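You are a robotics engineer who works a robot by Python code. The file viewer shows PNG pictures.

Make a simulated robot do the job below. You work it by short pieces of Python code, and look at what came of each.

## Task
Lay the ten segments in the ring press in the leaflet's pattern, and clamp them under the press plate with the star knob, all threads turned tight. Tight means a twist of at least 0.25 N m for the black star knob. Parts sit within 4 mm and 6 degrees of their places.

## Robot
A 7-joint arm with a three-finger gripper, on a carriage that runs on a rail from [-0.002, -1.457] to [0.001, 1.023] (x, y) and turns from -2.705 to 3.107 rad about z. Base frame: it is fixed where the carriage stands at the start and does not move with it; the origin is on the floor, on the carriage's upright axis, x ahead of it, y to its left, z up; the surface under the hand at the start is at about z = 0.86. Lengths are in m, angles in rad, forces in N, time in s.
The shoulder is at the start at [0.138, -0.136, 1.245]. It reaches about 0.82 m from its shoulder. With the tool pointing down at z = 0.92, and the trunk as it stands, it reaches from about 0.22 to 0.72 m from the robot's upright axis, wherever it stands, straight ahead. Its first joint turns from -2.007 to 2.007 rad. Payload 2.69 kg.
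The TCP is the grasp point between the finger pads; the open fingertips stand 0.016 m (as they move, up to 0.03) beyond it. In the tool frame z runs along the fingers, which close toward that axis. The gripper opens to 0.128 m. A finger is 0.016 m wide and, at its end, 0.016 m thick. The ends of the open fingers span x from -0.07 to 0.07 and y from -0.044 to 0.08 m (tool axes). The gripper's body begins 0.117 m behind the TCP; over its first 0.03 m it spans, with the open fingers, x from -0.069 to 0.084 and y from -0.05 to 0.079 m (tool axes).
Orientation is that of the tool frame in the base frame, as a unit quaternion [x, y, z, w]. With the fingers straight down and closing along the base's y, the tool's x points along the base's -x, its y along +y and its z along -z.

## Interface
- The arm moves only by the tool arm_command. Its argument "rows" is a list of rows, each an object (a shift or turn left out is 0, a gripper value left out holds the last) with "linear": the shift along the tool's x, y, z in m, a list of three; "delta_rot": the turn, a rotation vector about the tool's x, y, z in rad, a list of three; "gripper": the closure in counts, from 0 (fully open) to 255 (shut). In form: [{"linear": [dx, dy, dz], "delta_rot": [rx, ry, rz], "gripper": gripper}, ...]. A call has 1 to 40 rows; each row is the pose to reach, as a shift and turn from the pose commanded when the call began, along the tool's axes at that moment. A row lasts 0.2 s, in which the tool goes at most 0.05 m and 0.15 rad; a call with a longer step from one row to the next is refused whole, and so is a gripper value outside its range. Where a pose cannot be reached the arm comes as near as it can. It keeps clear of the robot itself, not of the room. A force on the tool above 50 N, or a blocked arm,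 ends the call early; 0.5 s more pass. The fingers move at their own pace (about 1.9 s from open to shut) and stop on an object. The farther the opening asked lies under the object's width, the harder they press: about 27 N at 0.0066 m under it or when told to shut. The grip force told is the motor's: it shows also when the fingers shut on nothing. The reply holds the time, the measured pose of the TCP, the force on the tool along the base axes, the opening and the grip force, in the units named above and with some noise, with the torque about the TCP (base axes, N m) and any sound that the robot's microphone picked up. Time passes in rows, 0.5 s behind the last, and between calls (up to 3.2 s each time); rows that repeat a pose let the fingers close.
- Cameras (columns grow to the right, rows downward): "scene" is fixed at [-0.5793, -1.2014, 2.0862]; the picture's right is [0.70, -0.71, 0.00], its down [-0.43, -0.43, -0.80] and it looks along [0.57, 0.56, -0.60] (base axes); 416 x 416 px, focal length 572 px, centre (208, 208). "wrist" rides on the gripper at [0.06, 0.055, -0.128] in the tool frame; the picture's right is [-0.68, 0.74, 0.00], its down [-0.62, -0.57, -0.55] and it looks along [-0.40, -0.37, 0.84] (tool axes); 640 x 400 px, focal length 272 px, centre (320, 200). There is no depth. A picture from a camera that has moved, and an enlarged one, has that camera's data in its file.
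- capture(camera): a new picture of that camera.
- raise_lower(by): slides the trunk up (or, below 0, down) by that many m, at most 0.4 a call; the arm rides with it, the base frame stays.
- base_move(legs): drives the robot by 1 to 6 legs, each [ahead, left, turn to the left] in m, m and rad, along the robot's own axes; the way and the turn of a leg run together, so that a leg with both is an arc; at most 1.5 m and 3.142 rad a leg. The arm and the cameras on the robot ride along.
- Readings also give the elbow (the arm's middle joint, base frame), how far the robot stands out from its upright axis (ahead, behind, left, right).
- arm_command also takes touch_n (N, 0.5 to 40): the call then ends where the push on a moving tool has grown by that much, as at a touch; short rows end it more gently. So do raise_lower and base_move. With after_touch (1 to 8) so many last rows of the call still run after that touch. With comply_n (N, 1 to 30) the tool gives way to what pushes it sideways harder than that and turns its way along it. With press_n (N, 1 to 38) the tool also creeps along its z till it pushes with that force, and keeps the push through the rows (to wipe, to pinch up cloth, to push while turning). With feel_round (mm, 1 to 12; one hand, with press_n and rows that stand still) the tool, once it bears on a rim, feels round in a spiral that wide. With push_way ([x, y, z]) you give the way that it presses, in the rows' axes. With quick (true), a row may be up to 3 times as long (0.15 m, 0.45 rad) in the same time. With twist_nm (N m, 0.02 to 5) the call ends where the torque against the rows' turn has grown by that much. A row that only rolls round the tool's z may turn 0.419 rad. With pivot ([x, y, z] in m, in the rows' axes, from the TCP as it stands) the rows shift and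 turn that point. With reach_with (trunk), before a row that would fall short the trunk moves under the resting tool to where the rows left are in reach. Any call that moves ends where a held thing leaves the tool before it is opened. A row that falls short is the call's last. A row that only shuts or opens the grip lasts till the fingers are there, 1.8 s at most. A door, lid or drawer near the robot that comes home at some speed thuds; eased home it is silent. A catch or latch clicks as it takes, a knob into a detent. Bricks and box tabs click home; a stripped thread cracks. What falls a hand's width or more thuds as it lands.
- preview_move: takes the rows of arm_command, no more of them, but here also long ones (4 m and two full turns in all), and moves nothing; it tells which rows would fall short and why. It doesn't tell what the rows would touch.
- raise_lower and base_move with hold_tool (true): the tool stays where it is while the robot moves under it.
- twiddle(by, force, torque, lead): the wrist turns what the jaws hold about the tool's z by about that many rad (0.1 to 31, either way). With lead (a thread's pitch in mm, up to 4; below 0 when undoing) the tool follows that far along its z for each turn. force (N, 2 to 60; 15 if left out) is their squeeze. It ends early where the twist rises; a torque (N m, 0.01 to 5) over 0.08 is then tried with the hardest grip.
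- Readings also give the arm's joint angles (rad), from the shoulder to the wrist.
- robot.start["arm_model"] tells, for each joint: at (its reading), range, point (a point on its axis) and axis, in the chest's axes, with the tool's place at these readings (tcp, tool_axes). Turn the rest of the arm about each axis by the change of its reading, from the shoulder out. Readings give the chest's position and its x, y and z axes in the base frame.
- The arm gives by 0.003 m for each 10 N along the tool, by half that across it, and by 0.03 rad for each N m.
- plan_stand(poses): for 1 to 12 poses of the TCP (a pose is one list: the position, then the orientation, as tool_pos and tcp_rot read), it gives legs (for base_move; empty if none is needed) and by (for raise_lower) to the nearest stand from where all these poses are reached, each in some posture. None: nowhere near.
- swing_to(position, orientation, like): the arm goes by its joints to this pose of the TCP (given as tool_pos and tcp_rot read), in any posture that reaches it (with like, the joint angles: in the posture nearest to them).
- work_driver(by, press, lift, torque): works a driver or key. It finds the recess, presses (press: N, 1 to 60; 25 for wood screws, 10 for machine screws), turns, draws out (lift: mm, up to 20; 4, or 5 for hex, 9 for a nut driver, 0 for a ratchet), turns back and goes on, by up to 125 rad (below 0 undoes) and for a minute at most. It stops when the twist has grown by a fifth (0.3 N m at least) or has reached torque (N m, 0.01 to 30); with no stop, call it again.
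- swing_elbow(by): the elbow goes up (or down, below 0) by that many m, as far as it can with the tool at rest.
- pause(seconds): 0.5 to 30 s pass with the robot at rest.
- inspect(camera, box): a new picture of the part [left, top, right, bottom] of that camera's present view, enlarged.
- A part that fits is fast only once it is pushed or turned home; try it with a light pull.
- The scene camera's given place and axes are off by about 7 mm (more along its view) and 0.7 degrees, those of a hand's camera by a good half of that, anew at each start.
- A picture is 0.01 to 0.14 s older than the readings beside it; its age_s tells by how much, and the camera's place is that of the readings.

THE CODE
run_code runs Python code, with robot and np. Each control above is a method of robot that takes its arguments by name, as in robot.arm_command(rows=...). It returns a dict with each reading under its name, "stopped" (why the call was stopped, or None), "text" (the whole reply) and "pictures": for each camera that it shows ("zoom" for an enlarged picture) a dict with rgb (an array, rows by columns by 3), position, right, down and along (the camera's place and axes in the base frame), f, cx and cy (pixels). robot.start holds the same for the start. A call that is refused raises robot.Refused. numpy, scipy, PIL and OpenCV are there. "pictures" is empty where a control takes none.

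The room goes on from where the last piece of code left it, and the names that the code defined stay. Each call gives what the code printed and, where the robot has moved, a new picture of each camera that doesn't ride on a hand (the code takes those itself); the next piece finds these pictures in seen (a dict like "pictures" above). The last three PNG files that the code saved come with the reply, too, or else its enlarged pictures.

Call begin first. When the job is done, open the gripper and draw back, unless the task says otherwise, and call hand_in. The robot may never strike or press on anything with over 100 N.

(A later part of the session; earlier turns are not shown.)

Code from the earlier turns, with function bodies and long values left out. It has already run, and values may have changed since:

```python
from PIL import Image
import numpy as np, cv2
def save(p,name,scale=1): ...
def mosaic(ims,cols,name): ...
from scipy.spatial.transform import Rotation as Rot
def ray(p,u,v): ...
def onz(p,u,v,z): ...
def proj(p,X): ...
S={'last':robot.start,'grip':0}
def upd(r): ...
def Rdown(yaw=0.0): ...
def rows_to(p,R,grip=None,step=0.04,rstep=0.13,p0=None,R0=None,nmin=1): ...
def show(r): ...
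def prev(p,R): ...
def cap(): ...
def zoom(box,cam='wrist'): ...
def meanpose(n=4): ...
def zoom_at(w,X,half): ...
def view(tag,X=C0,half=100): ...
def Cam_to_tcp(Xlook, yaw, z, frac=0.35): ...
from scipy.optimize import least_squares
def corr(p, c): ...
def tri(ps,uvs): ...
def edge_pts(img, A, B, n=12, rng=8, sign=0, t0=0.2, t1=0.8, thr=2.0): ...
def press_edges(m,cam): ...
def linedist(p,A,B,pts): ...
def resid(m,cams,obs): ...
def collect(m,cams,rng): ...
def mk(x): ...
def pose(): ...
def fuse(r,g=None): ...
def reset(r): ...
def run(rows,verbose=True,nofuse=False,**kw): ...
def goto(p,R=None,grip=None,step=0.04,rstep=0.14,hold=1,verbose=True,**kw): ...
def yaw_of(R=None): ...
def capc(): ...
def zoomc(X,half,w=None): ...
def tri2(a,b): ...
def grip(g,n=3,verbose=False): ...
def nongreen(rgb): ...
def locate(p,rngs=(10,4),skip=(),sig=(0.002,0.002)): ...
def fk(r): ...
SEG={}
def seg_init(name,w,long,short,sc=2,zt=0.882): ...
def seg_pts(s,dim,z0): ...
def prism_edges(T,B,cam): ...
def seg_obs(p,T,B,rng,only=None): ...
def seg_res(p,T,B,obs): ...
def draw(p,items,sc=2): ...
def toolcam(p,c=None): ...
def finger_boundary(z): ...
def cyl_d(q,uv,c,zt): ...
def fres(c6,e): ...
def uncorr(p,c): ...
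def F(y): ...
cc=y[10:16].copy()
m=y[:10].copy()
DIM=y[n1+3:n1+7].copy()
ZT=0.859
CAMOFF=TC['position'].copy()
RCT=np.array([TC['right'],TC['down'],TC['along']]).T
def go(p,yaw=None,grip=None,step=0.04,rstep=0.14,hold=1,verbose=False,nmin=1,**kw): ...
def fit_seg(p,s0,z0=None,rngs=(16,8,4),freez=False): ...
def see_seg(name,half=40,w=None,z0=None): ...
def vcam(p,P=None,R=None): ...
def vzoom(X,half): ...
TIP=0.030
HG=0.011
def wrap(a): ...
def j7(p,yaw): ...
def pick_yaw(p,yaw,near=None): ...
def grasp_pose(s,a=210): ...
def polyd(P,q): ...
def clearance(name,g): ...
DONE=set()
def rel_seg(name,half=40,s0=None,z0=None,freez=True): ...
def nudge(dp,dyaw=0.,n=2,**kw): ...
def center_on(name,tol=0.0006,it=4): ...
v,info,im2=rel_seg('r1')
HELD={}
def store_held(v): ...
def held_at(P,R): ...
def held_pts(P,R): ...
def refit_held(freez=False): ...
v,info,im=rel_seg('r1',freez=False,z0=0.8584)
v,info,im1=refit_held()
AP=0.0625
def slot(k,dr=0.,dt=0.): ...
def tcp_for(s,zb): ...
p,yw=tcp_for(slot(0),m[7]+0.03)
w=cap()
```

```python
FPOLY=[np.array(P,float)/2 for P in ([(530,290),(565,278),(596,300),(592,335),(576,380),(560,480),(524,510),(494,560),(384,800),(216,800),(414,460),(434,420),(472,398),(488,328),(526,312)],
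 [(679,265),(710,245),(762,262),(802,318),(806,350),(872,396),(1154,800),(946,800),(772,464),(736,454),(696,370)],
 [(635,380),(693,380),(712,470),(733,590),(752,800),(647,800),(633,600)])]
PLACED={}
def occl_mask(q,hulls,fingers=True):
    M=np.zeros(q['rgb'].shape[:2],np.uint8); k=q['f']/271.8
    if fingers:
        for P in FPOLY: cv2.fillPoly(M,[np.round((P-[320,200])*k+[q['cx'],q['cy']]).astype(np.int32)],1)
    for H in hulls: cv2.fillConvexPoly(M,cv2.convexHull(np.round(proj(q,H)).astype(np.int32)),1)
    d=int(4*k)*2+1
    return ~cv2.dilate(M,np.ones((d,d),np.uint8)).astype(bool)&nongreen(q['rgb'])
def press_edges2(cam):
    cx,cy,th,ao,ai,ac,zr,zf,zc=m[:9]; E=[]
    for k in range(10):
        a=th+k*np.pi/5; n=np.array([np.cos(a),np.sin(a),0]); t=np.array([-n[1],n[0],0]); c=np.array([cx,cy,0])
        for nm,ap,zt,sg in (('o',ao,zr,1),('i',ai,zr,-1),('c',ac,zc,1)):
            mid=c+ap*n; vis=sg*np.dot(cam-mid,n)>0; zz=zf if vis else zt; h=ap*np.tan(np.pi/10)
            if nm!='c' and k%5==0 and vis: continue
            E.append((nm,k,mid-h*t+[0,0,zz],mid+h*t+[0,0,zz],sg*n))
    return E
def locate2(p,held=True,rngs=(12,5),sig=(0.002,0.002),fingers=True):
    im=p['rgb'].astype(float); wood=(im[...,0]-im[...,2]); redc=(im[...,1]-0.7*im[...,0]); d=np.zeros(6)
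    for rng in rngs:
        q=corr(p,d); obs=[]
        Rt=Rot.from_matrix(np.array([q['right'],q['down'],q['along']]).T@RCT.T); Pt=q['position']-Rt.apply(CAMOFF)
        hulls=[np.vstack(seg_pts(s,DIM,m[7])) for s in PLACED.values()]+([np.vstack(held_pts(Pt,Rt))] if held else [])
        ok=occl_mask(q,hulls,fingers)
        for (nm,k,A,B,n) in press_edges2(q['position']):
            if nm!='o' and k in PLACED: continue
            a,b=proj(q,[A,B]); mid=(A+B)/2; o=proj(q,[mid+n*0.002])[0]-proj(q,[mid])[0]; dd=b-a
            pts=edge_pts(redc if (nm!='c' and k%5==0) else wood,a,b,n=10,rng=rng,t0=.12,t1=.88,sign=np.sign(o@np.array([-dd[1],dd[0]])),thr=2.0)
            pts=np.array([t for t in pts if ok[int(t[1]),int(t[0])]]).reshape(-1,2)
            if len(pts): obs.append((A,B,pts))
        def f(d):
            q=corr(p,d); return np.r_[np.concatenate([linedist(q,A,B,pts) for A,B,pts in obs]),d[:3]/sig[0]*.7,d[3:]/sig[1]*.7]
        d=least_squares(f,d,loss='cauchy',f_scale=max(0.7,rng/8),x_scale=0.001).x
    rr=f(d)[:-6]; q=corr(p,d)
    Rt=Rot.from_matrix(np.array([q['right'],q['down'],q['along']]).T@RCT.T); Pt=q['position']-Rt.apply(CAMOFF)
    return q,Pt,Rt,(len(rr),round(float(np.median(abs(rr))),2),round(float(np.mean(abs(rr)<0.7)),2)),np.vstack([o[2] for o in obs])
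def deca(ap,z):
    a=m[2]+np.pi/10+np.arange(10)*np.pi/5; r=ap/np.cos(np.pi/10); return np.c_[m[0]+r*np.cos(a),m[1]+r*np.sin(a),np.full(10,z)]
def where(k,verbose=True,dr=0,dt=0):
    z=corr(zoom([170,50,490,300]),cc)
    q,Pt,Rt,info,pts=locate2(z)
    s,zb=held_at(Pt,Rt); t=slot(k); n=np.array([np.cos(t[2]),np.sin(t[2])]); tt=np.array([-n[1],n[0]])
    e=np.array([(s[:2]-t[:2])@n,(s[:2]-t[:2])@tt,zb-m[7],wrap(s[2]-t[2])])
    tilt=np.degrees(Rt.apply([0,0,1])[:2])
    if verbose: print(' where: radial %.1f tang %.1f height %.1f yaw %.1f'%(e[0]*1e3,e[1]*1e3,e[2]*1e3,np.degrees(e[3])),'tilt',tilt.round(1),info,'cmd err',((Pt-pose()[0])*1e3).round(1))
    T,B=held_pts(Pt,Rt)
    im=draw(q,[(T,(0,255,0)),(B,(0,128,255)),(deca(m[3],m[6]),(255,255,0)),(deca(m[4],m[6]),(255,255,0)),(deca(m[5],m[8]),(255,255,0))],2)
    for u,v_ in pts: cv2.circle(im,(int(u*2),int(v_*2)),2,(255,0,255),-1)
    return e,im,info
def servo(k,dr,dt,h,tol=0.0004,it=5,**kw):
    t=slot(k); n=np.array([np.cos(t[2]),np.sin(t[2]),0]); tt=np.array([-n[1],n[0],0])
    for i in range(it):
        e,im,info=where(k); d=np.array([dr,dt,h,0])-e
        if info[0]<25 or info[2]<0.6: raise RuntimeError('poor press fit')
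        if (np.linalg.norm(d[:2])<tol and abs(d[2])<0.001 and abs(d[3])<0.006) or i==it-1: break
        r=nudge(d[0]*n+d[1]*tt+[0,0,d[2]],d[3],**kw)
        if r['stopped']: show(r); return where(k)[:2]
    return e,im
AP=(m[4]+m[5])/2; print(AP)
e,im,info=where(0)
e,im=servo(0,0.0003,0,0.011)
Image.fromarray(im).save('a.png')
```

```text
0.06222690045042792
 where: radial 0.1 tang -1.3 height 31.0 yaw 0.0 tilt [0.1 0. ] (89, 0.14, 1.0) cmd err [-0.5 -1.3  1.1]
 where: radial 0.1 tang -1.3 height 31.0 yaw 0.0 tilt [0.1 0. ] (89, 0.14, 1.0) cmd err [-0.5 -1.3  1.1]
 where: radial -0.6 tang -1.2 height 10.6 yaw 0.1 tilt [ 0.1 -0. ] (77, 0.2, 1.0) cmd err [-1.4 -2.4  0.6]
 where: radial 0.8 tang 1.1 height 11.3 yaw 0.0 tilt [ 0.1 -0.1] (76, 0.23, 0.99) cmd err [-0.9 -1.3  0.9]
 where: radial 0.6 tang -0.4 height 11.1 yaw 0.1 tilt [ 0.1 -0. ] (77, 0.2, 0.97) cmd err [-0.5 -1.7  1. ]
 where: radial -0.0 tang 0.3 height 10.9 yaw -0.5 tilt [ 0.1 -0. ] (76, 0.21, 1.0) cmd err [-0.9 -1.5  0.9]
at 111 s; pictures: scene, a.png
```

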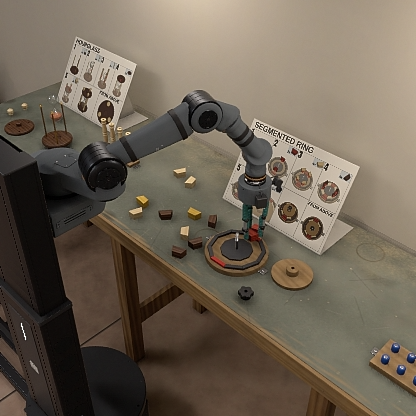

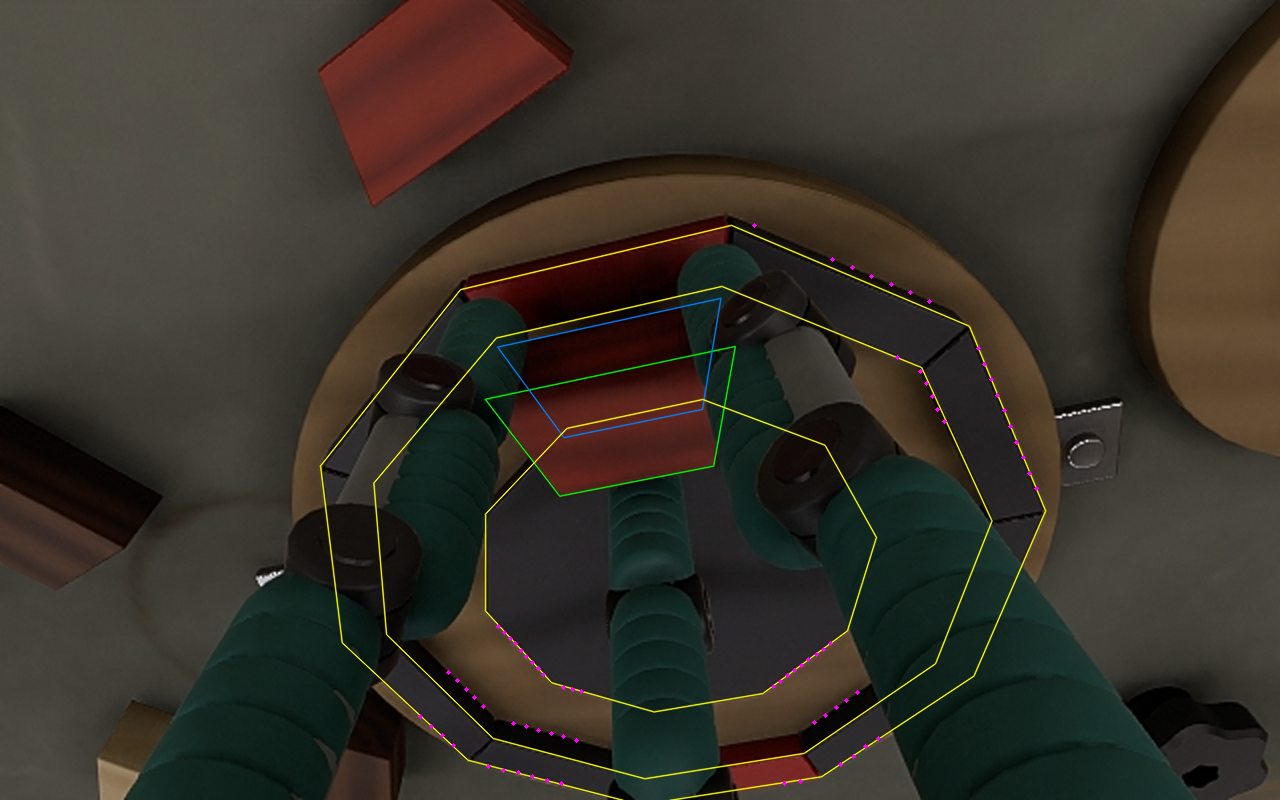

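```python
def touch(dp,f=3,step=0.002,dyaw=0.,**kw):
    pc,Rc=pose(); dp=np.array(dp,float)
    rows=rows_to(pc+dp,Rot.from_euler('z',dyaw)*Rc,step=step)
    r=robot.arm_command(rows=rows,touch_n=f,**kw); S['last']=r
    if r['stopped']:
        u=dp/np.linalg.norm(dp); sdist=np.clip((np.array(r['tool_pos'])-pc)@u,0,np.linalg.norm(dp)); S['p']=pc+u*sdist
    else: S['p']=pc+dp; S['R']=Rot.from_euler('z',dyaw)*Rc; S['yaw']+=dyaw
    print(' touch went',((S['p']-pc)*1e3).round(1),'F',r['wrist_force'],'T',r['torque'],'w',r['grip_width'],(r['stopped'] or '')[:40], [l for l in r['text'].split('\n') if 'sound' in l or 'heard' in l])
    return r
r=touch([0,0,-0.013],3)
e,im,info=where(0); v,info,im1=refit_held()
Image.fromarray(im).save('a.png')
```

```text
touch went [ 0.   0.  -5.6] F [-0.8, 0.2, -0.8] T [0.02, 0.0, 0.02] w 0.0371 stopped in row 4: the force on the tool  []
 where: radial -0.1 tang 1.8 height 6.5 yaw -0.5 tilt [ 0.1 -0.1] (75, 0.2, 1.0) cmd err [-0.9  0.1  2.1]
 held refit [-0.2 -0.1 -0. ] 0.0 (27, 0.7)
at 112 s; pictures: scene, a.png
```

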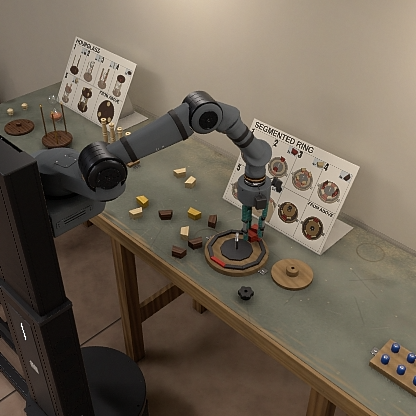

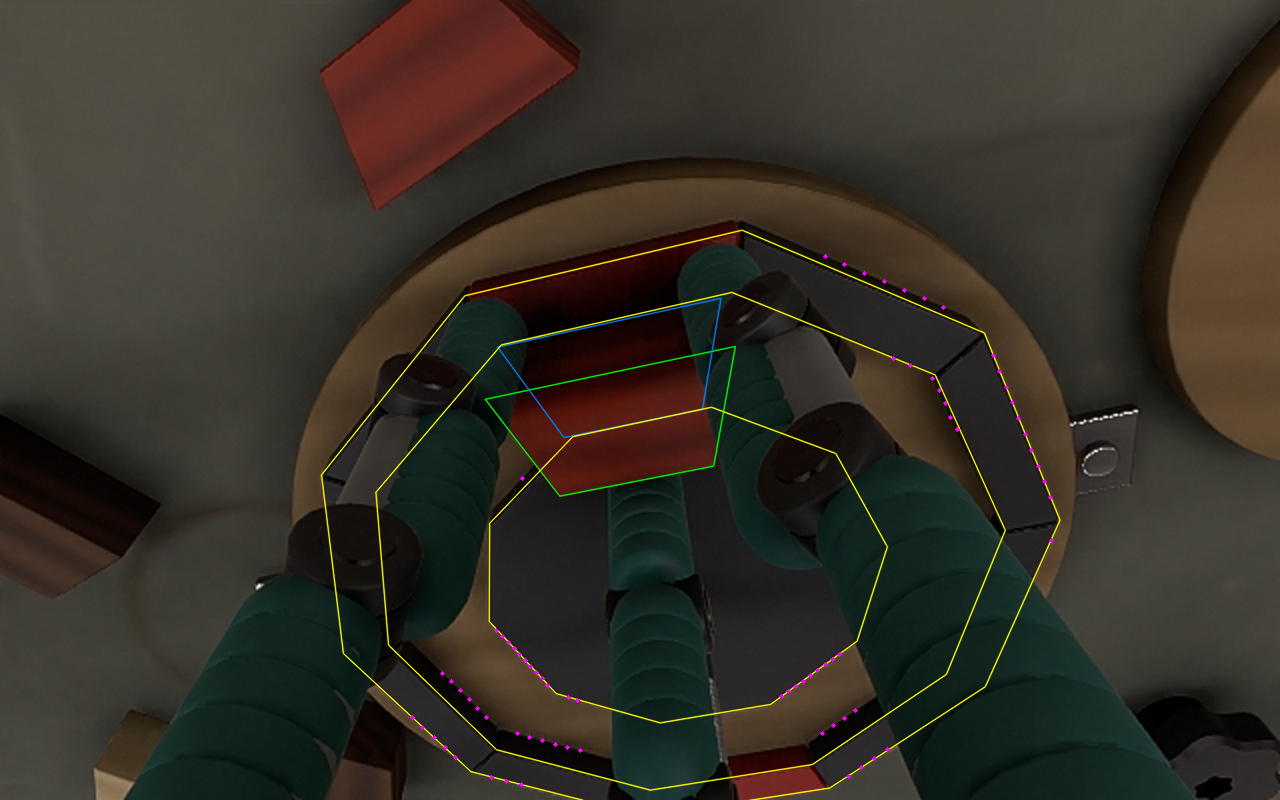

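```python
e,im=servo(0,0.0,0,0.0082,n=1)
r=touch([0,0,-0.010],3,step=0.005)
e,im,info=where(0); v,info,im1=refit_held()
Image.fromarray(im).save('a.png')
```

```text
where: radial -0.0 tang 1.8 height 6.5 yaw -0.5 tilt [ 0.1 -0.1] (75, 0.21, 1.0) cmd err [-0.9  0.1  2.1]
 where: radial -0.0 tang 0.4 height 8.5 yaw 0.1 tilt [ 0.1 -0. ] (72, 0.21, 1.0) cmd err [-0.8  0.5  2.4]
 touch went [ 0.   0.  -9.6] F [-0.8, 0.0, 0.0] T [0.01, 0.02, 0.0] w 0.0371 stopped in row 3: the force on the tool  []
 where: radial 0.2 tang -0.4 height -1.2 yaw 0.0 tilt [-0. -0.] (73, 0.19, 1.0) cmd err [-0.6 -0.3  2.2]
 held refit [-0.4 -0.2 -0. ] 0.7 (26, 0.54)
at 114 s; pictures: scene, a.png
```

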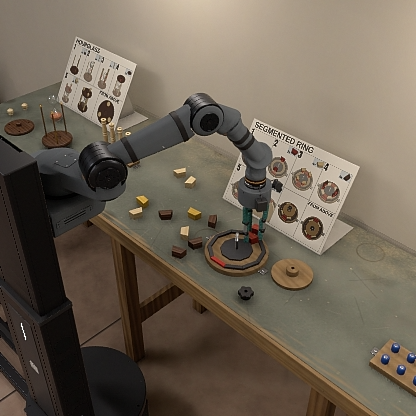

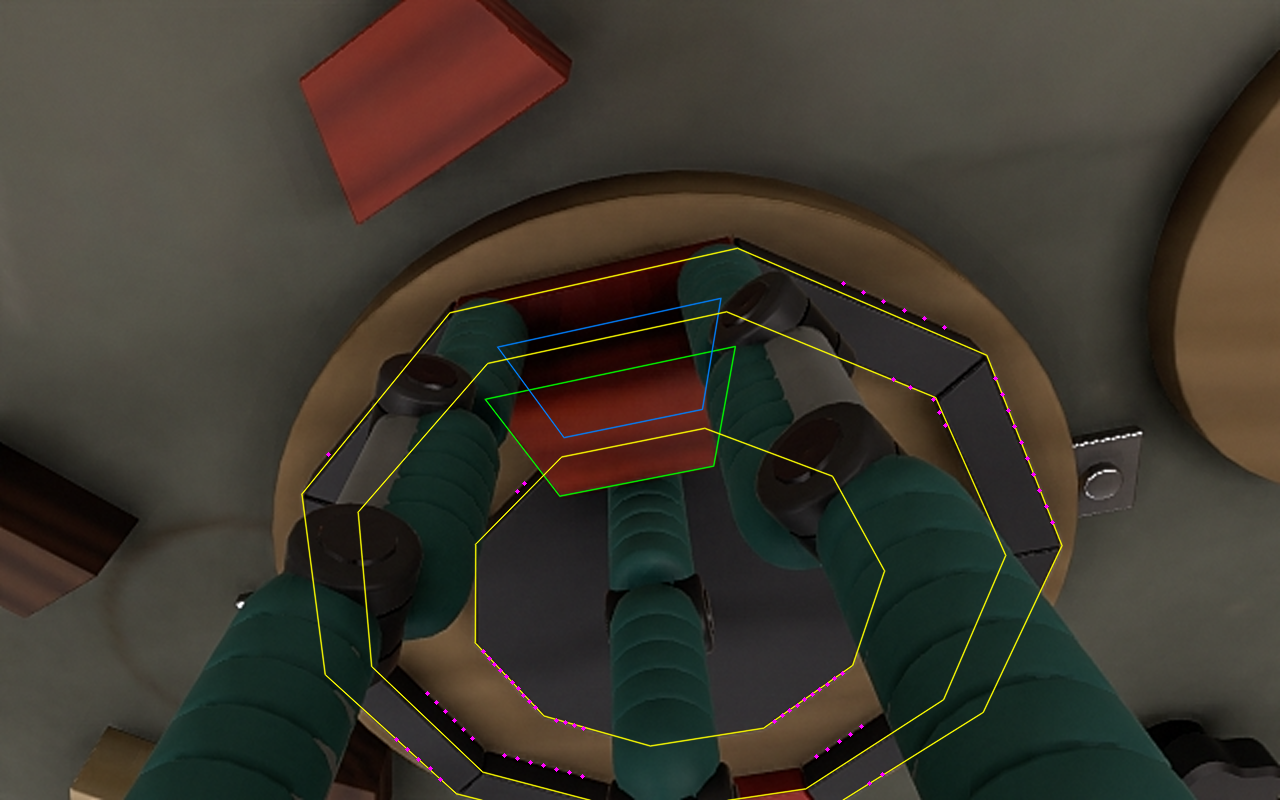

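```python
def nt(k):
    a=slot(k)[2]; n=np.array([np.cos(a),np.sin(a),0]); return n,np.array([-n[1],n[0],0])
n,t=nt(0)
r=touch(n*0.0015,2.5,step=0.0008)
e,im,info=where(0)
run([{'gripper':g} for g in (185,178,170,160,160)],verbose=True)
go(pose()[0]+[0,0,0.035],step=0.012,hold=2)
DONE.add('r1'); PLACED[0]=slot(0,0.0005)
def check_slot(k,half=40):
    w=capc(); z=corr(zoom([170,20,490,270]),cc)
    q,Pt,Rt,info,pts=locate2(z,held=False)
    z2=zoomc(np.r_[slot(k)[:2],m[7]+0.015],half,w)
    for key in ('position','right','down','along'): z2[key]=q[key]
    v,inf2=fit_seg(z2,PLACED[k],m[7],rngs=(10,6,3),freez=True)
    n,t=nt(k); d=v[:2]-slot(k)[:2]
    print(' slot',k,'radial %.1f tang %.1f height %.1f yaw %.1f'%(d@n[:2]*1e3,d@t[:2]*1e3,(v[3]-m[7])*1e3,np.degrees(wrap(v[2]-slot(k)[2]))),info,inf2)
    T,B=seg_pts(v[:3],DIM,v[3]); return v,draw(z2,[(T,(0,255,0))],1),z['rgb']
v,im,im2=check_slot(0)
mosaic([im,im2],2,'a.png')
```

```text
touch went [0. 0. 0.] F [-0.8, -0.6, 1.4] T [0.01, 0.03, -0.04] w 0.0371 stopped in row 2: the force on the tool  []
 where: radial 0.2 tang -0.5 height -1.2 yaw 0.0 tilt [ 0. -0.] (73, 0.23, 0.97) cmd err [-0.6 -0.4  2.3]
pos [ 0.51   -0.3184  0.9163] q [ 0.966  0.26  -0.001 -0.001] F [0.2, 0.0, 0.7] T [0.0, 0.0, -0.01] w 0.0478 ff 0.1 stop None
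   est [ 0.5099 -0.3188  0.9168] err [ 0.1  0.4 -0.5]
 slot 0 radial -0.6 tang 0.0 height -3.0 yaw 0.0 (60, 0.15, 0.97) (48, 0.81)
at 118 s; pictures: scene, a.png
```

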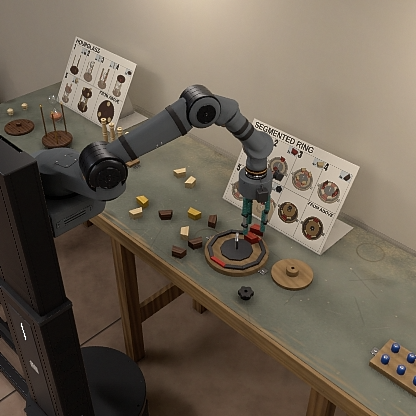

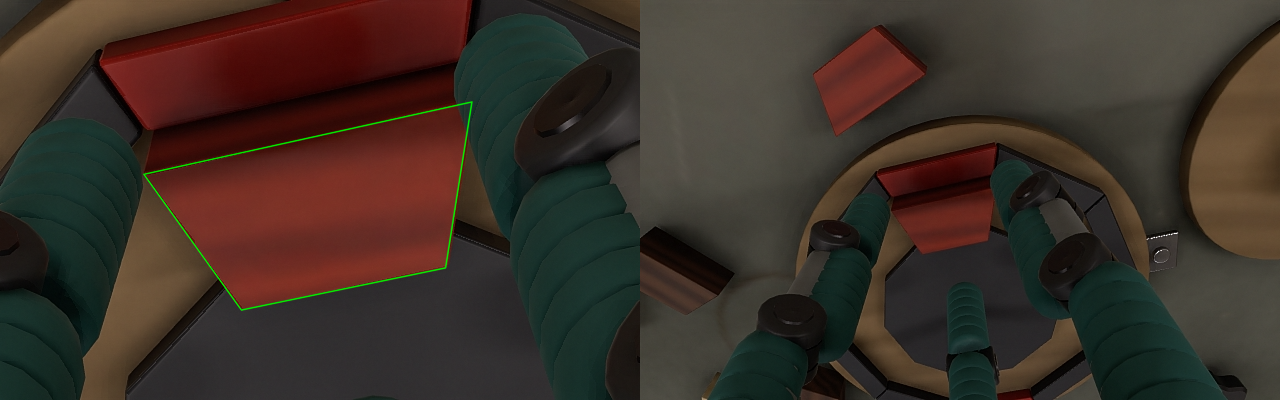

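```python
ZF=m[7]-0.0012
go([0.52,-0.31,0.985],step=0.03,hold=0)
s=SEG['r2']; n=np.array([np.cos(s[2]),np.sin(s[2])]); p=s[:2]+0.003*n
go([0.55,-0.30,0.985],0.85,grip=150,hold=2)
im0=see_seg('r2')
s=SEG['r2']; p=s[:2]+0.003*n
go([*p,0.925],0.85,grip=236,hold=4)
r=touch([0,0,-0.02],2.5,step=0.002); show(r)
mosaic([im0,cap()['rgb']],2,'a.png')
```

```text
r2 [ 0.5672 -0.2958 -2.8171  0.859 ] (58, 0.91) moved [-0.5  0.5] -0.1
 touch went [  0.    0.  -13.9] F [0.0, -1.0, 0.1] T [-0.02, 0.01, -0.01] w 0.0091 stopped in row 10: the force on the tool []
pos [ 0.5648 -0.2982  0.911 ] q [-0.412  0.911  0.     0.001] F [0.0, -1.0, 0.1] T [-0.02, 0.01, -0.01] w 0.0091 ff 0.1 stop stopped in row 10: the force on the tool changed by as much as was asked; the commanded pose now lies on the row's line, as far along as the tool got
at 129 s; pictures: scene, a.png
```

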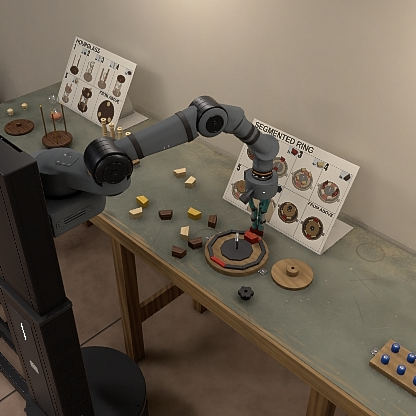

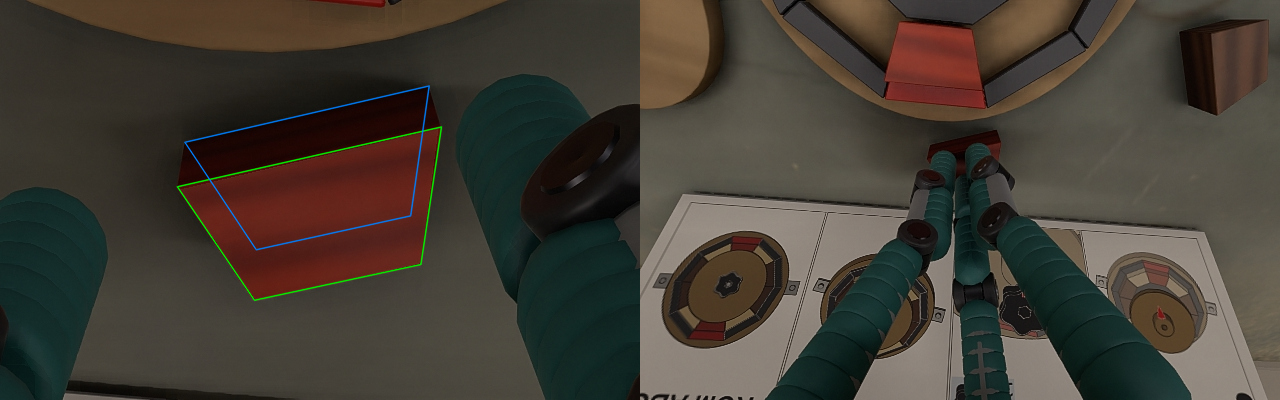

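```python
pc,Rc=pose()
rows=[{}]*2+rows_to(pc+[-0.002,0.036,0],Rc,step=0.003)
r=run(rows,press_n=3); print(r['text'].split('\n')[-1])
S['R']=Rdown(0.85)
go(pose()[0]+[0,0,0.03],step=0.015,hold=0)
go([0.555,-0.26,0.96],0.85,grip=100,hold=4)
SEG['r2'][:2]+=[-0.002,0.036]
im0=see_seg('r2'); print(clearance('r2',150))
mosaic([im0,cap()['rgb']],2,'a.png')
```

```text
RESET None [ 0.1 -1.7 -0.2]
pos [ 0.5626 -0.2625  0.9108] q [-0.41   0.912 -0.001  0.   ] F [-0.4, -0.7, 4.5] T [-0.08, 0.04, -0.04] w 0.0091 ff 0.4 stop None
   est [ 0.5626 -0.2625  0.9108] err [ 0.1 -1.7 -0.2]
chest axes: [[1.0, 0.0, 0.0003], [0.0, 1.0, -0.0001], [-0.0003, 0.0001, 1.0]]
r2 [ 0.5659 -0.2628 -2.8249  0.859 ] (6, 0.83) moved [ 0.6 -3. ] -0.4
[('press', np.float64(56.9)), ('press', np.float64(6.1)), ('press', np.float64(12.8))]
at 134 s; pictures: scene, a.png
```

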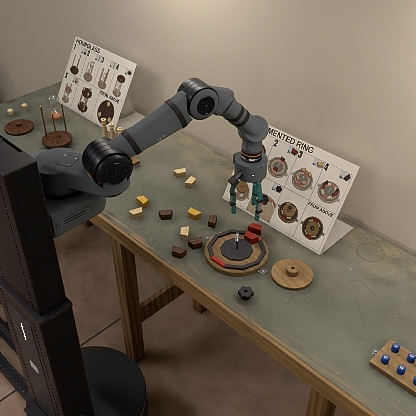

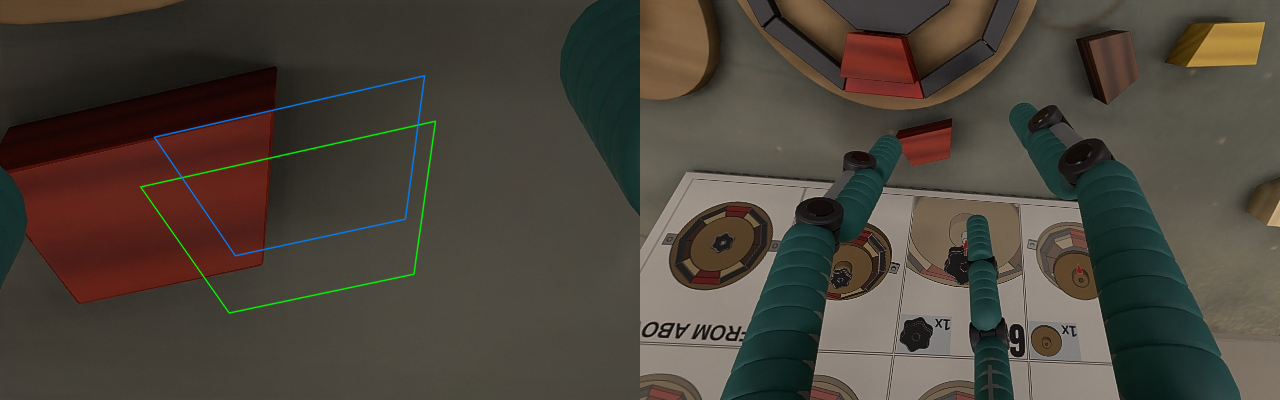

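```python
SEG['r2'][:2]=[0.5672,-0.289]
go([0.555,-0.285,0.96],0.73,grip=100,hold=2)
im0=see_seg('r2')
s=SEG['r2']; T,B=seg_pts(s,DIM,ZT); print(T)
i=np.argmin(T[:2,1]); c=T[i,:2]; e1=T[1-i,:2]-c; e2=T[3 if i==0 else 2,:2]-c
b=e1/np.linalg.norm(e1)+e2/np.linalg.norm(e2); b/=np.linalg.norm(b); print(c,b)
ab=np.arctan2(b[1],b[0]); yw=wrap(ab+np.radians(330))
p=c+b*(0.0043-0.0075-0.008)
for da in (np.pi,np.pi/3,-np.pi/3):
    q=p+0.015*np.array([np.cos(ab+da),np.sin(ab+da)]); print(q,np.linalg.norm(q-m[:2])-0.108,polyd(T,q)-0.008)
go([*p,0.925],yw,grip=226,hold=5)
mosaic([im0,cap()['rgb']],2,'a.png')
```

```text
r2 [ 0.5674 -0.2874 -2.8225  0.859 ] (58, 0.59) moved [0.2 1.6] 0.1
[[ 0.54820802 -0.26864943  0.88232546]
 [ 0.5631791  -0.31395739  0.88232546]
 [ 0.58413838 -0.29857309  0.88232546]
 [ 0.57420707 -0.26851732  0.88232546]]
[ 0.5631791  -0.31395739] [0.30433175 0.95256611]
[ 0.55520561 -0.33891462] 0.008981224750376646 0.018199970393406407
[ 0.54967888 -0.3135285 ] 0.0016538609109206792 0.004683959203263815
[ 0.57442727 -0.32143527] 0.026357067747193333 0.004683994600534733
at 137 s; pictures: scene, a.png
```

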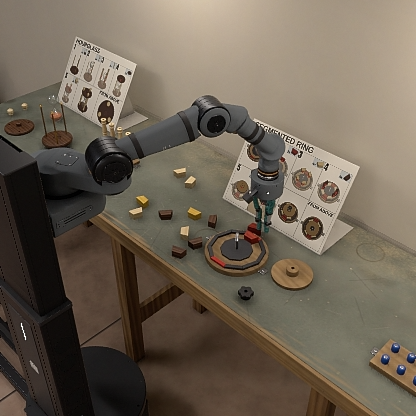

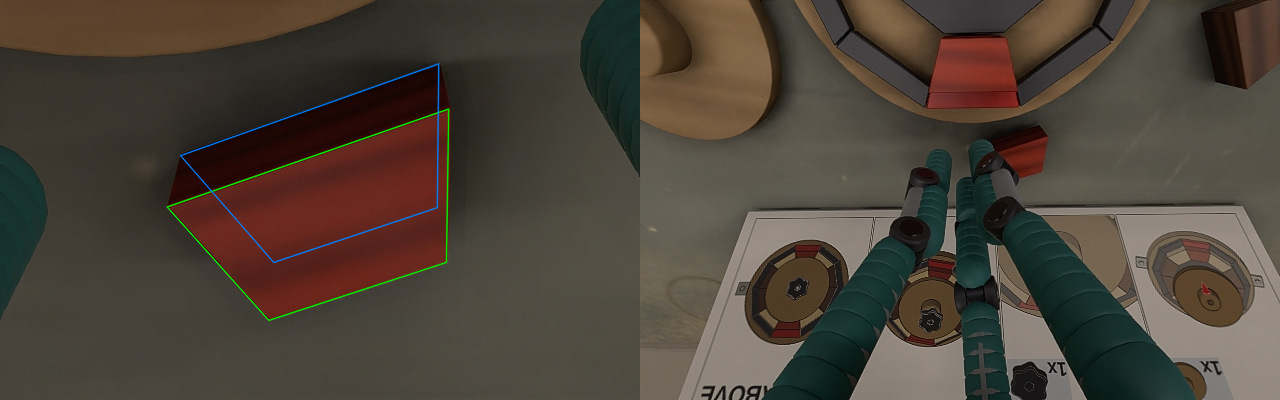

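```python
p=p+[0.002,0]
go([*p,0.925],hold=1)
r=touch([0,0,0.894-0.925],3,step=0.004)
if not r['stopped']:
    r=touch(np.r_[b*0.010-[0.002,0],0],4,step=0.003)
    r=touch([0.003,0.028,0],4,step=0.003)
    im1=cap()['rgb']
    go(pose()[0]+np.r_[-b*0.006,0.0],hold=0)
    go(pose()[0]+[0,0,0.04],step=0.02,hold=0)
    go([0.56,-0.26,0.96],0.85,grip=100,hold=4)
    w=capc(); SEG['r2'][:2]+=[0.003,0.030]; im0=see_seg('r2',50)
    mosaic([im0,im1,w['rgb']],2,'a.png')
```

```text
touch went [  0.   0. -31.] F [-0.2, -0.7, 0.4] T [0.01, 0.04, -0.02] w 0.0147  []
 touch went [1.  9.5 0. ] F [0.4, 0.0, 0.3] T [0.0, 0.05, -0.02] w 0.0147  []
 touch went [ 3. 28.  0.] F [0.8, -0.2, 0.9] T [0.02, 0.01, 0.03] w 0.0147  []
r2 [ 0.5702 -0.2583 -2.7471  0.859 ] (58, 0.97) moved [-0.2 -0.9] 4.3
at 146 s; pictures: scene, a.png
```

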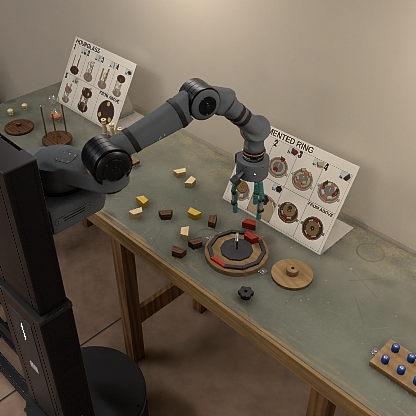

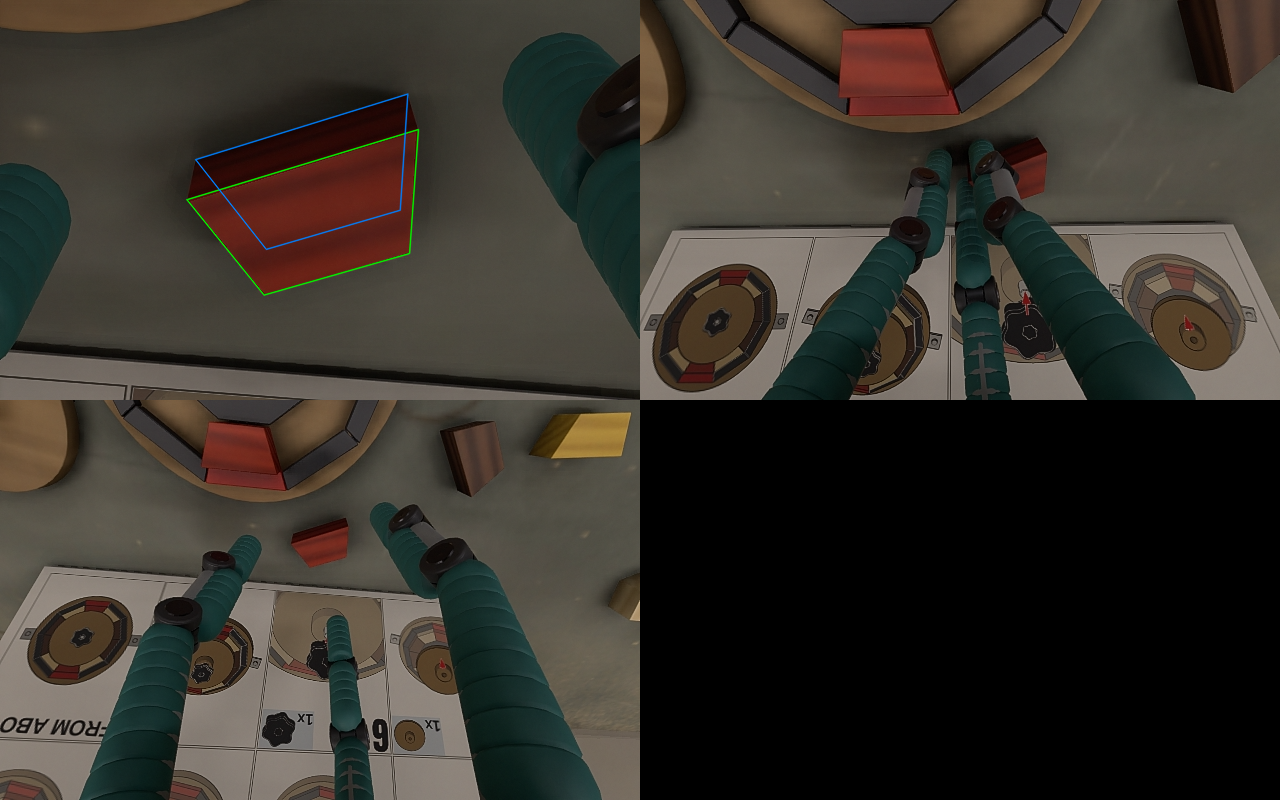

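```python
ZTR=1.005
def pick(name,g=155):
    p,yw=grasp_pose(SEG[name]); print(name,'clear',clearance(name,g),'yaw',round(yw,2),'j7',round(j7(p,yw),2))
    if pose()[0][2]<ZTR-0.01 and np.linalg.norm(pose()[0][:2]-p)>0.04: go([*pose()[0][:2],ZTR],hold=0)
    go([*p,max(pose()[0][2],0.96)],yw,grip=g,hold=0); go([*p,0.927],yw,hold=3)
    v,info,im0=rel_seg(name)
    if info[1]<0.55 or info[0]<25: Image.fromarray(im0).save('a.png'); raise RuntimeError('bad fit')
    SEG[name]=v[:3].copy(); p,yw=grasp_pose(v); yw=S['yaw']+wrap(yw-S['yaw'])
    go([*p,0.92],yw,hold=0)
    r=touch([0,0,ZT+HG+TIP-pose()[0][2]],4,step=0.005)
    if r['stopped']: raise RuntimeError('touched')
    im=center_on(name,tol=0.0007)
    v0,info,_=rel_seg(name)
    r=run([{'gripper':x_} for x_ in (max(g,163),170,175,180,185,190,196,196)],verbose=False); print(' grip',r['grip_width'],r['finger_force'],r['wrist_force'])
    v,info,im2=rel_seg(name,freez=False,z0=v0[3]); store_held(v)
    go([*pose()[0][:2],0.93],step=0.015,hold=0); r=go([*pose()[0][:2],ZTR]); DONE.add(name)
    v,info,im3=refit_held(); print(' lifted',r['grip_width'],r['finger_force'])
    return [im0,im,im2,im3]
def carry(k,dr=0.,h=0.035):
    p,yw=tcp_for(slot(k,dr),m[7]+h)
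    go([p[0],p[1],ZTR],yw,hold=0); go(p,yw,step=0.03,hold=2)
    return where(k)
ims=pick('r2',158)
e,im,info=carry(5)
mosaic(ims,2,'a.png'); Image.fromarray(im).save('b.png')
```

```text
r2 clear [('press', np.float64(60.8)), ('press', np.float64(14.5)), ('press', np.float64(16.7))] yaw 0.92 j7 -1.51
 rel r2 d [-0.1 -0.6] dyaw 0.0 z 0.8585 prior 0.859 (50, 0.74)
 touch went [  0.   0. -20.] F [0.1, -0.4, 0.2] T [0.01, 0.01, 0.01] w 0.0484  []
 rel r2 d [-0.1  1.8] dyaw -0.0 z 0.8576 prior 0.8576 (45, 0.76)
   off [-0.3  1.6] -0.0
 rel r2 d [0.9 0.5] dyaw 0.1 z 0.8577 prior 0.8588 (47, 0.77)
   off [0.9 0.5] 0.1
 rel r2 d [-0.2 -0.8] dyaw 0.0 z 0.8571 prior 0.8579 (45, 0.76)
   off [-0.2 -0.8] 0.0
 rel r2 d [0.6 0. ] dyaw 0.1 z 0.8581 prior 0.8593 (48, 0.77)
   off [ 0.6 -0. ] 0.1
 rel r2 d [-0. -0.] dyaw -0.0 z 0.8581 prior 0.8593 (48, 0.77)
 grip 0.0371 26.0 [0.0, -0.1, -1.2]
 rel r2 d [-0.8  0.2] dyaw -0.2 z 0.8581 prior 0.8581 (26, 0.65)
held [-5.7 -3.  41.9] 149.9
 held refit [ 0.  0. -0.] -0.1 (28, 0.68)
 lifted 0.0371 25.9
 where: radial -1.2 tang 1.0 height 36.6 yaw 0.0 tilt [ 0.1 -0.1] (84, 0.11, 1.0) cmd err [ 1.1 -0.9  1.6]
at 159 s; pictures: scene, a.png, b.png
```

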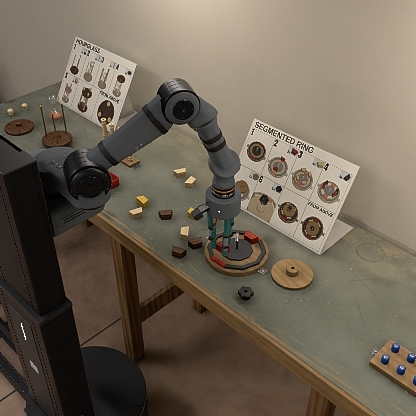

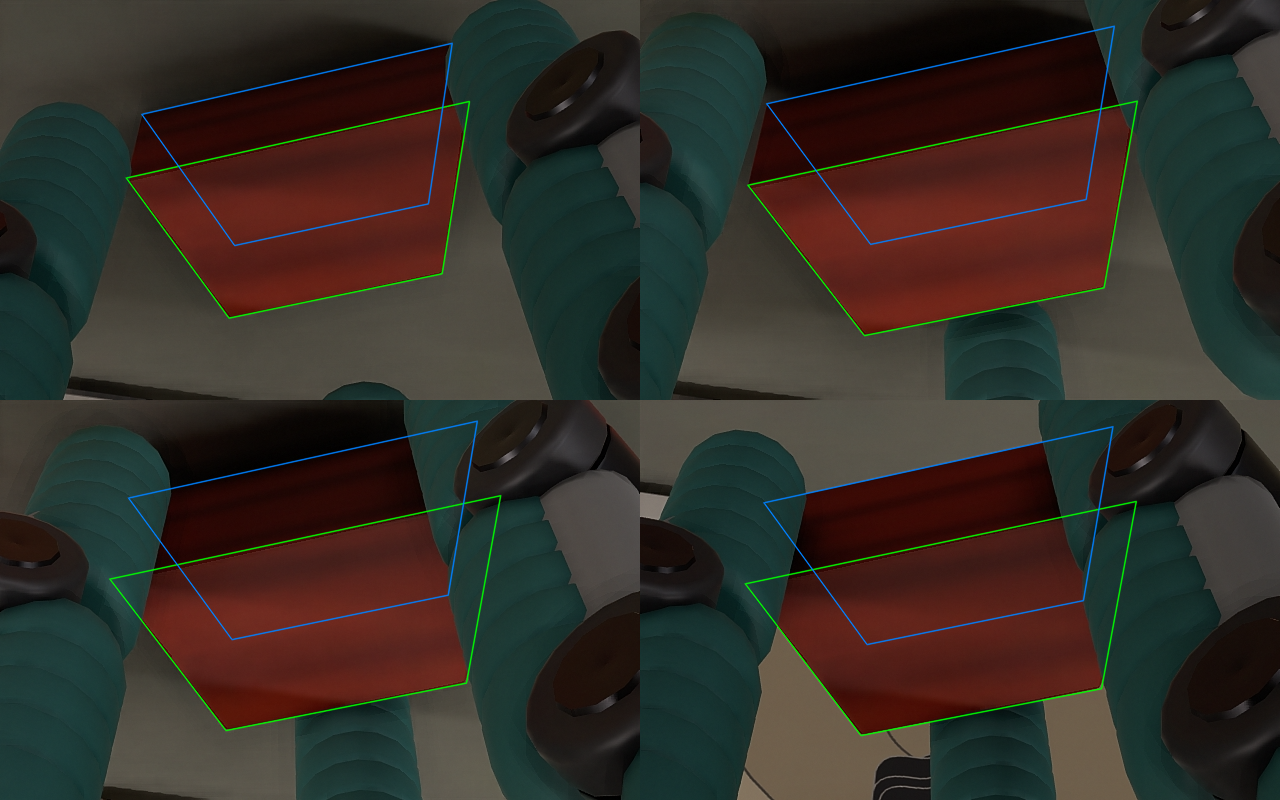

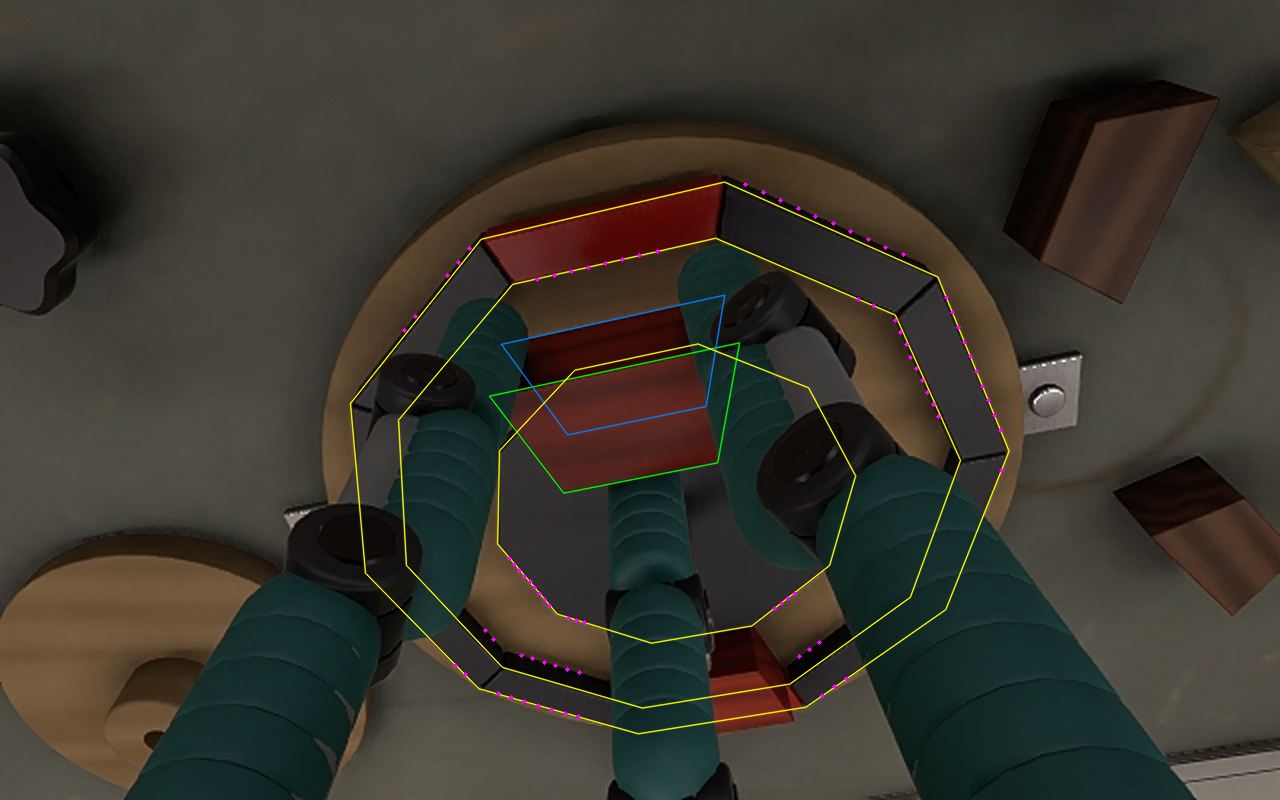

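```python
def bright(p,g=0.55):
    q=dict(p); q['rgb']=(255*(p['rgb']/255.)**g).astype(np.uint8); return q
def held_view():
    P,R=pose(); s,z0=held_at(P,R); z,wv,real=vzoom(np.r_[s[:2],z0+0.015],36)
    T,B=seg_pts(s,DIM,z0); im=cv2.resize(bright(z)['rgb'],None,fx=2,fy=2,interpolation=cv2.INTER_CUBIC)
    for Pp,col in ((T,(0,255,0)),(B[:2],(0,200,255))):
        for i in range(len(Pp)):
            for t in np.linspace(0,1,14):
                u,v_=proj(z,Pp[i]*(1-t)+Pp[(i+1)%len(Pp)]*t)[0]*2-0.5; cv2.circle(im,(int(round(u)),int(round(v_))),2,col,-1)
    return im
Image.fromarray(held_view()).save('a.png')
```

```text
at 159 s; pictures: a.png
```

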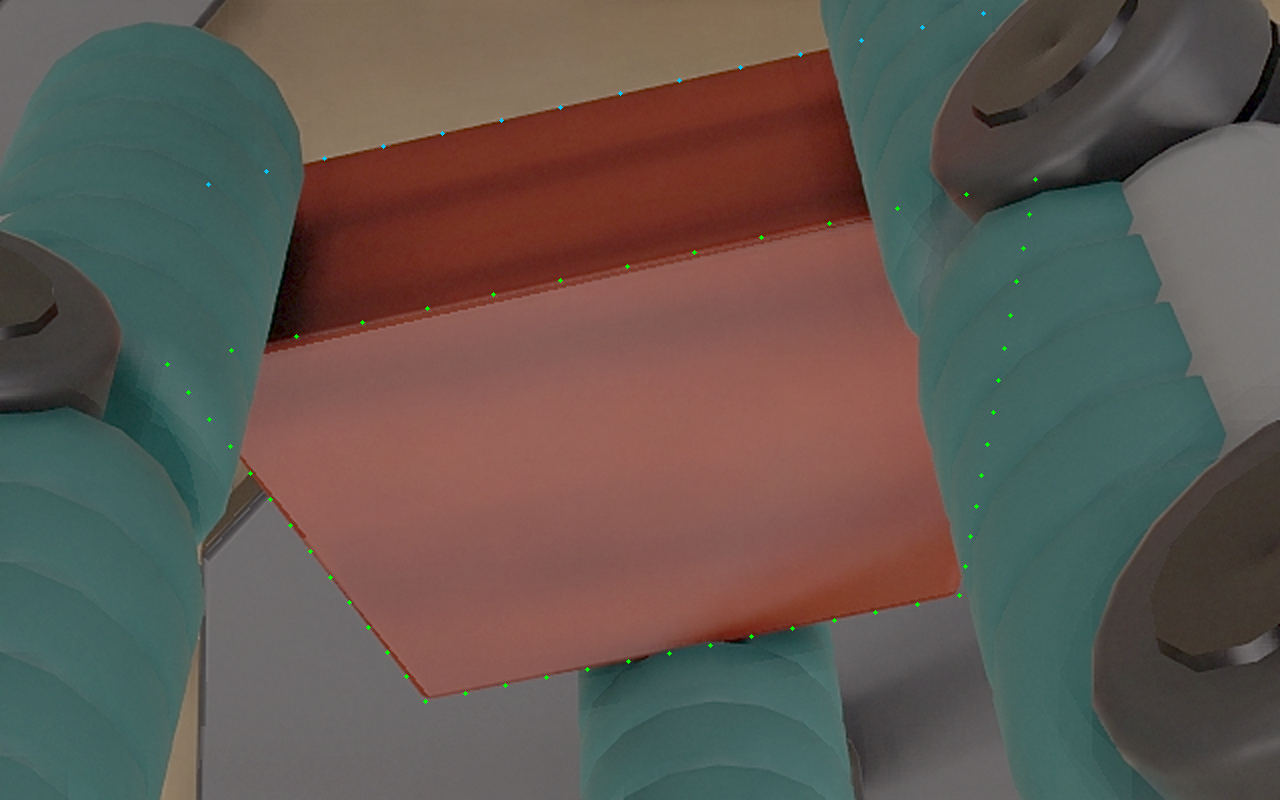

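```python
def insert(k,dr=0.,dt=0.,tries=4,h=0.0082,f=3):
    for i in range(tries):
        e,im=servo(k,dr,dt,h,n=1,tol=0.00045,it=6,touch_n=6)
        r=touch([0,0,-(e[2]+0.003)],f,step=0.005)
        e,im,info=where(k)
        if e[2]<0.0008: 
            if not r['stopped']: r=touch([0,0,-0.003],f,step=0.0015); e,im,info=where(k)
            return True,e,im
    return False,e,im
def release(k,g=160,push=True):
    n,t=nt(k)
    if push: touch(n*0.0015,2.5,step=0.0008)
    run([{'gripper':x_} for x_ in (185,178,170,g,g)],verbose=False)
    go(pose()[0]+[0,0,0.035],step=0.012,hold=2)
    PLACED[k]=slot(k,0.0005)
    return check_slot(k)
def check_slot(k,half=40):
    w=capc(); z=corr(zoom([170,20,490,270]),cc)
    q,Pt,Rt,info,pts=locate2(z,held=False)
    z2=zoomc(np.r_[slot(k)[:2],m[7]+0.015],half,w)
    for key in ('position','right','down','along'): z2[key]=q[key]
    v=np.r_[PLACED[k]]
    for rng in (10,6,3):
        T,B=seg_pts(v,DIM,m[7]-0.0006); obs=seg_obs(z2,T,B,rng,only=lambda e:e[0]=='T' and e[2]=='T')
        s=least_squares(lambda v:seg_res(z2,*seg_pts(v,DIM,m[7]-0.0006),obs),v,loss='cauchy',f_scale=1.5,x_scale=[.001,.001,.03]); v=s.x
    n,t=nt(k); d=v[:2]-slot(k)[:2]
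    print(' slot',k,'radial %.1f tang %.1f yaw %.1f'%(d@n[:2]*1e3,d@t[:2]*1e3,np.degrees(wrap(v[2]-slot(k)[2]))),info,len(s.fun),np.median(abs(s.fun)).round(2))
    T,B=seg_pts(v[:3],DIM,m[7]-0.0006); return v,draw(bright(z2,.7),[(T,(0,255,0))],1),bright(z,.7)['rgb']
servo(5,0,0,0.013,it=2)
ok,e,im=insert(5,-0.0002)
if ok:
    v,im1,im2=release(5); mosaic([im1,im2],2,'a.png')
else: Image.fromarray(im).save('a.png')
```

```text
where: radial -1.2 tang 1.0 height 36.6 yaw 0.0 tilt [ 0.1 -0.1] (84, 0.11, 1.0) cmd err [ 1.1 -0.9  1.6]
 where: radial -0.1 tang 0.2 height 11.6 yaw 0.1 tilt [ 0.1 -0. ] (75, 0.17, 1.0) cmd err [ 1.3 -1.1  0.2]
 where: radial -0.1 tang 0.2 height 11.6 yaw 0.1 tilt [ 0.1 -0. ] (75, 0.19, 1.0) cmd err [ 1.2 -1.1  0.2]
 where: radial -0.6 tang 0.3 height 8.4 yaw 0.1 tilt [ 0.  -0.1] (75, 0.14, 1.0) cmd err [ 1.7 -1.3  0.4]
 where: radial 0.1 tang -0.5 height 8.5 yaw 0.0 tilt [ 0.  -0.1] (70, 0.19, 1.0) cmd err [ 1.4 -0.8  0.7]
 where: radial 0.3 tang -0.6 height 8.5 yaw 0.0 tilt [ 0.  -0.1] (69, 0.21, 1.0) cmd err [ 0.9 -0.2  1. ]
 where: radial -0.1 tang 0.6 height 8.3 yaw -0.5 tilt [-0. -0.] (78, 0.15, 1.0) cmd err [ 0.8 -0.8  1.1]
 where: radial 0.1 tang 0.8 height 8.4 yaw -0.1 tilt [-0. -0.] (74, 0.18, 0.99) cmd err [ 0.5 -1.6  1.3]
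 touch went [ 0.   0.  -9.6] F [-0.1, -0.2, 1.0] T [-0.03, 0.02, -0.02] w 0.0371 stopped in row 3: the force on the tool  []
 where: radial 0.5 tang -0.1 height -0.7 yaw 0.1 tilt [ 0.1 -0.1] (69, 0.17, 1.0) cmd err [ 0.  -0.7  1.8]
 touch went [-1.5  0.   0. ] F [1.1, -0.1, -0.2] T [-0.04, -0.09, -0.01] w 0.0371  []
 slot 5 radial 0.7 tang 0.2 yaw -0.0 (59, 0.12, 0.97) 35 0.29
at 167 s; pictures: scene, a.png
```

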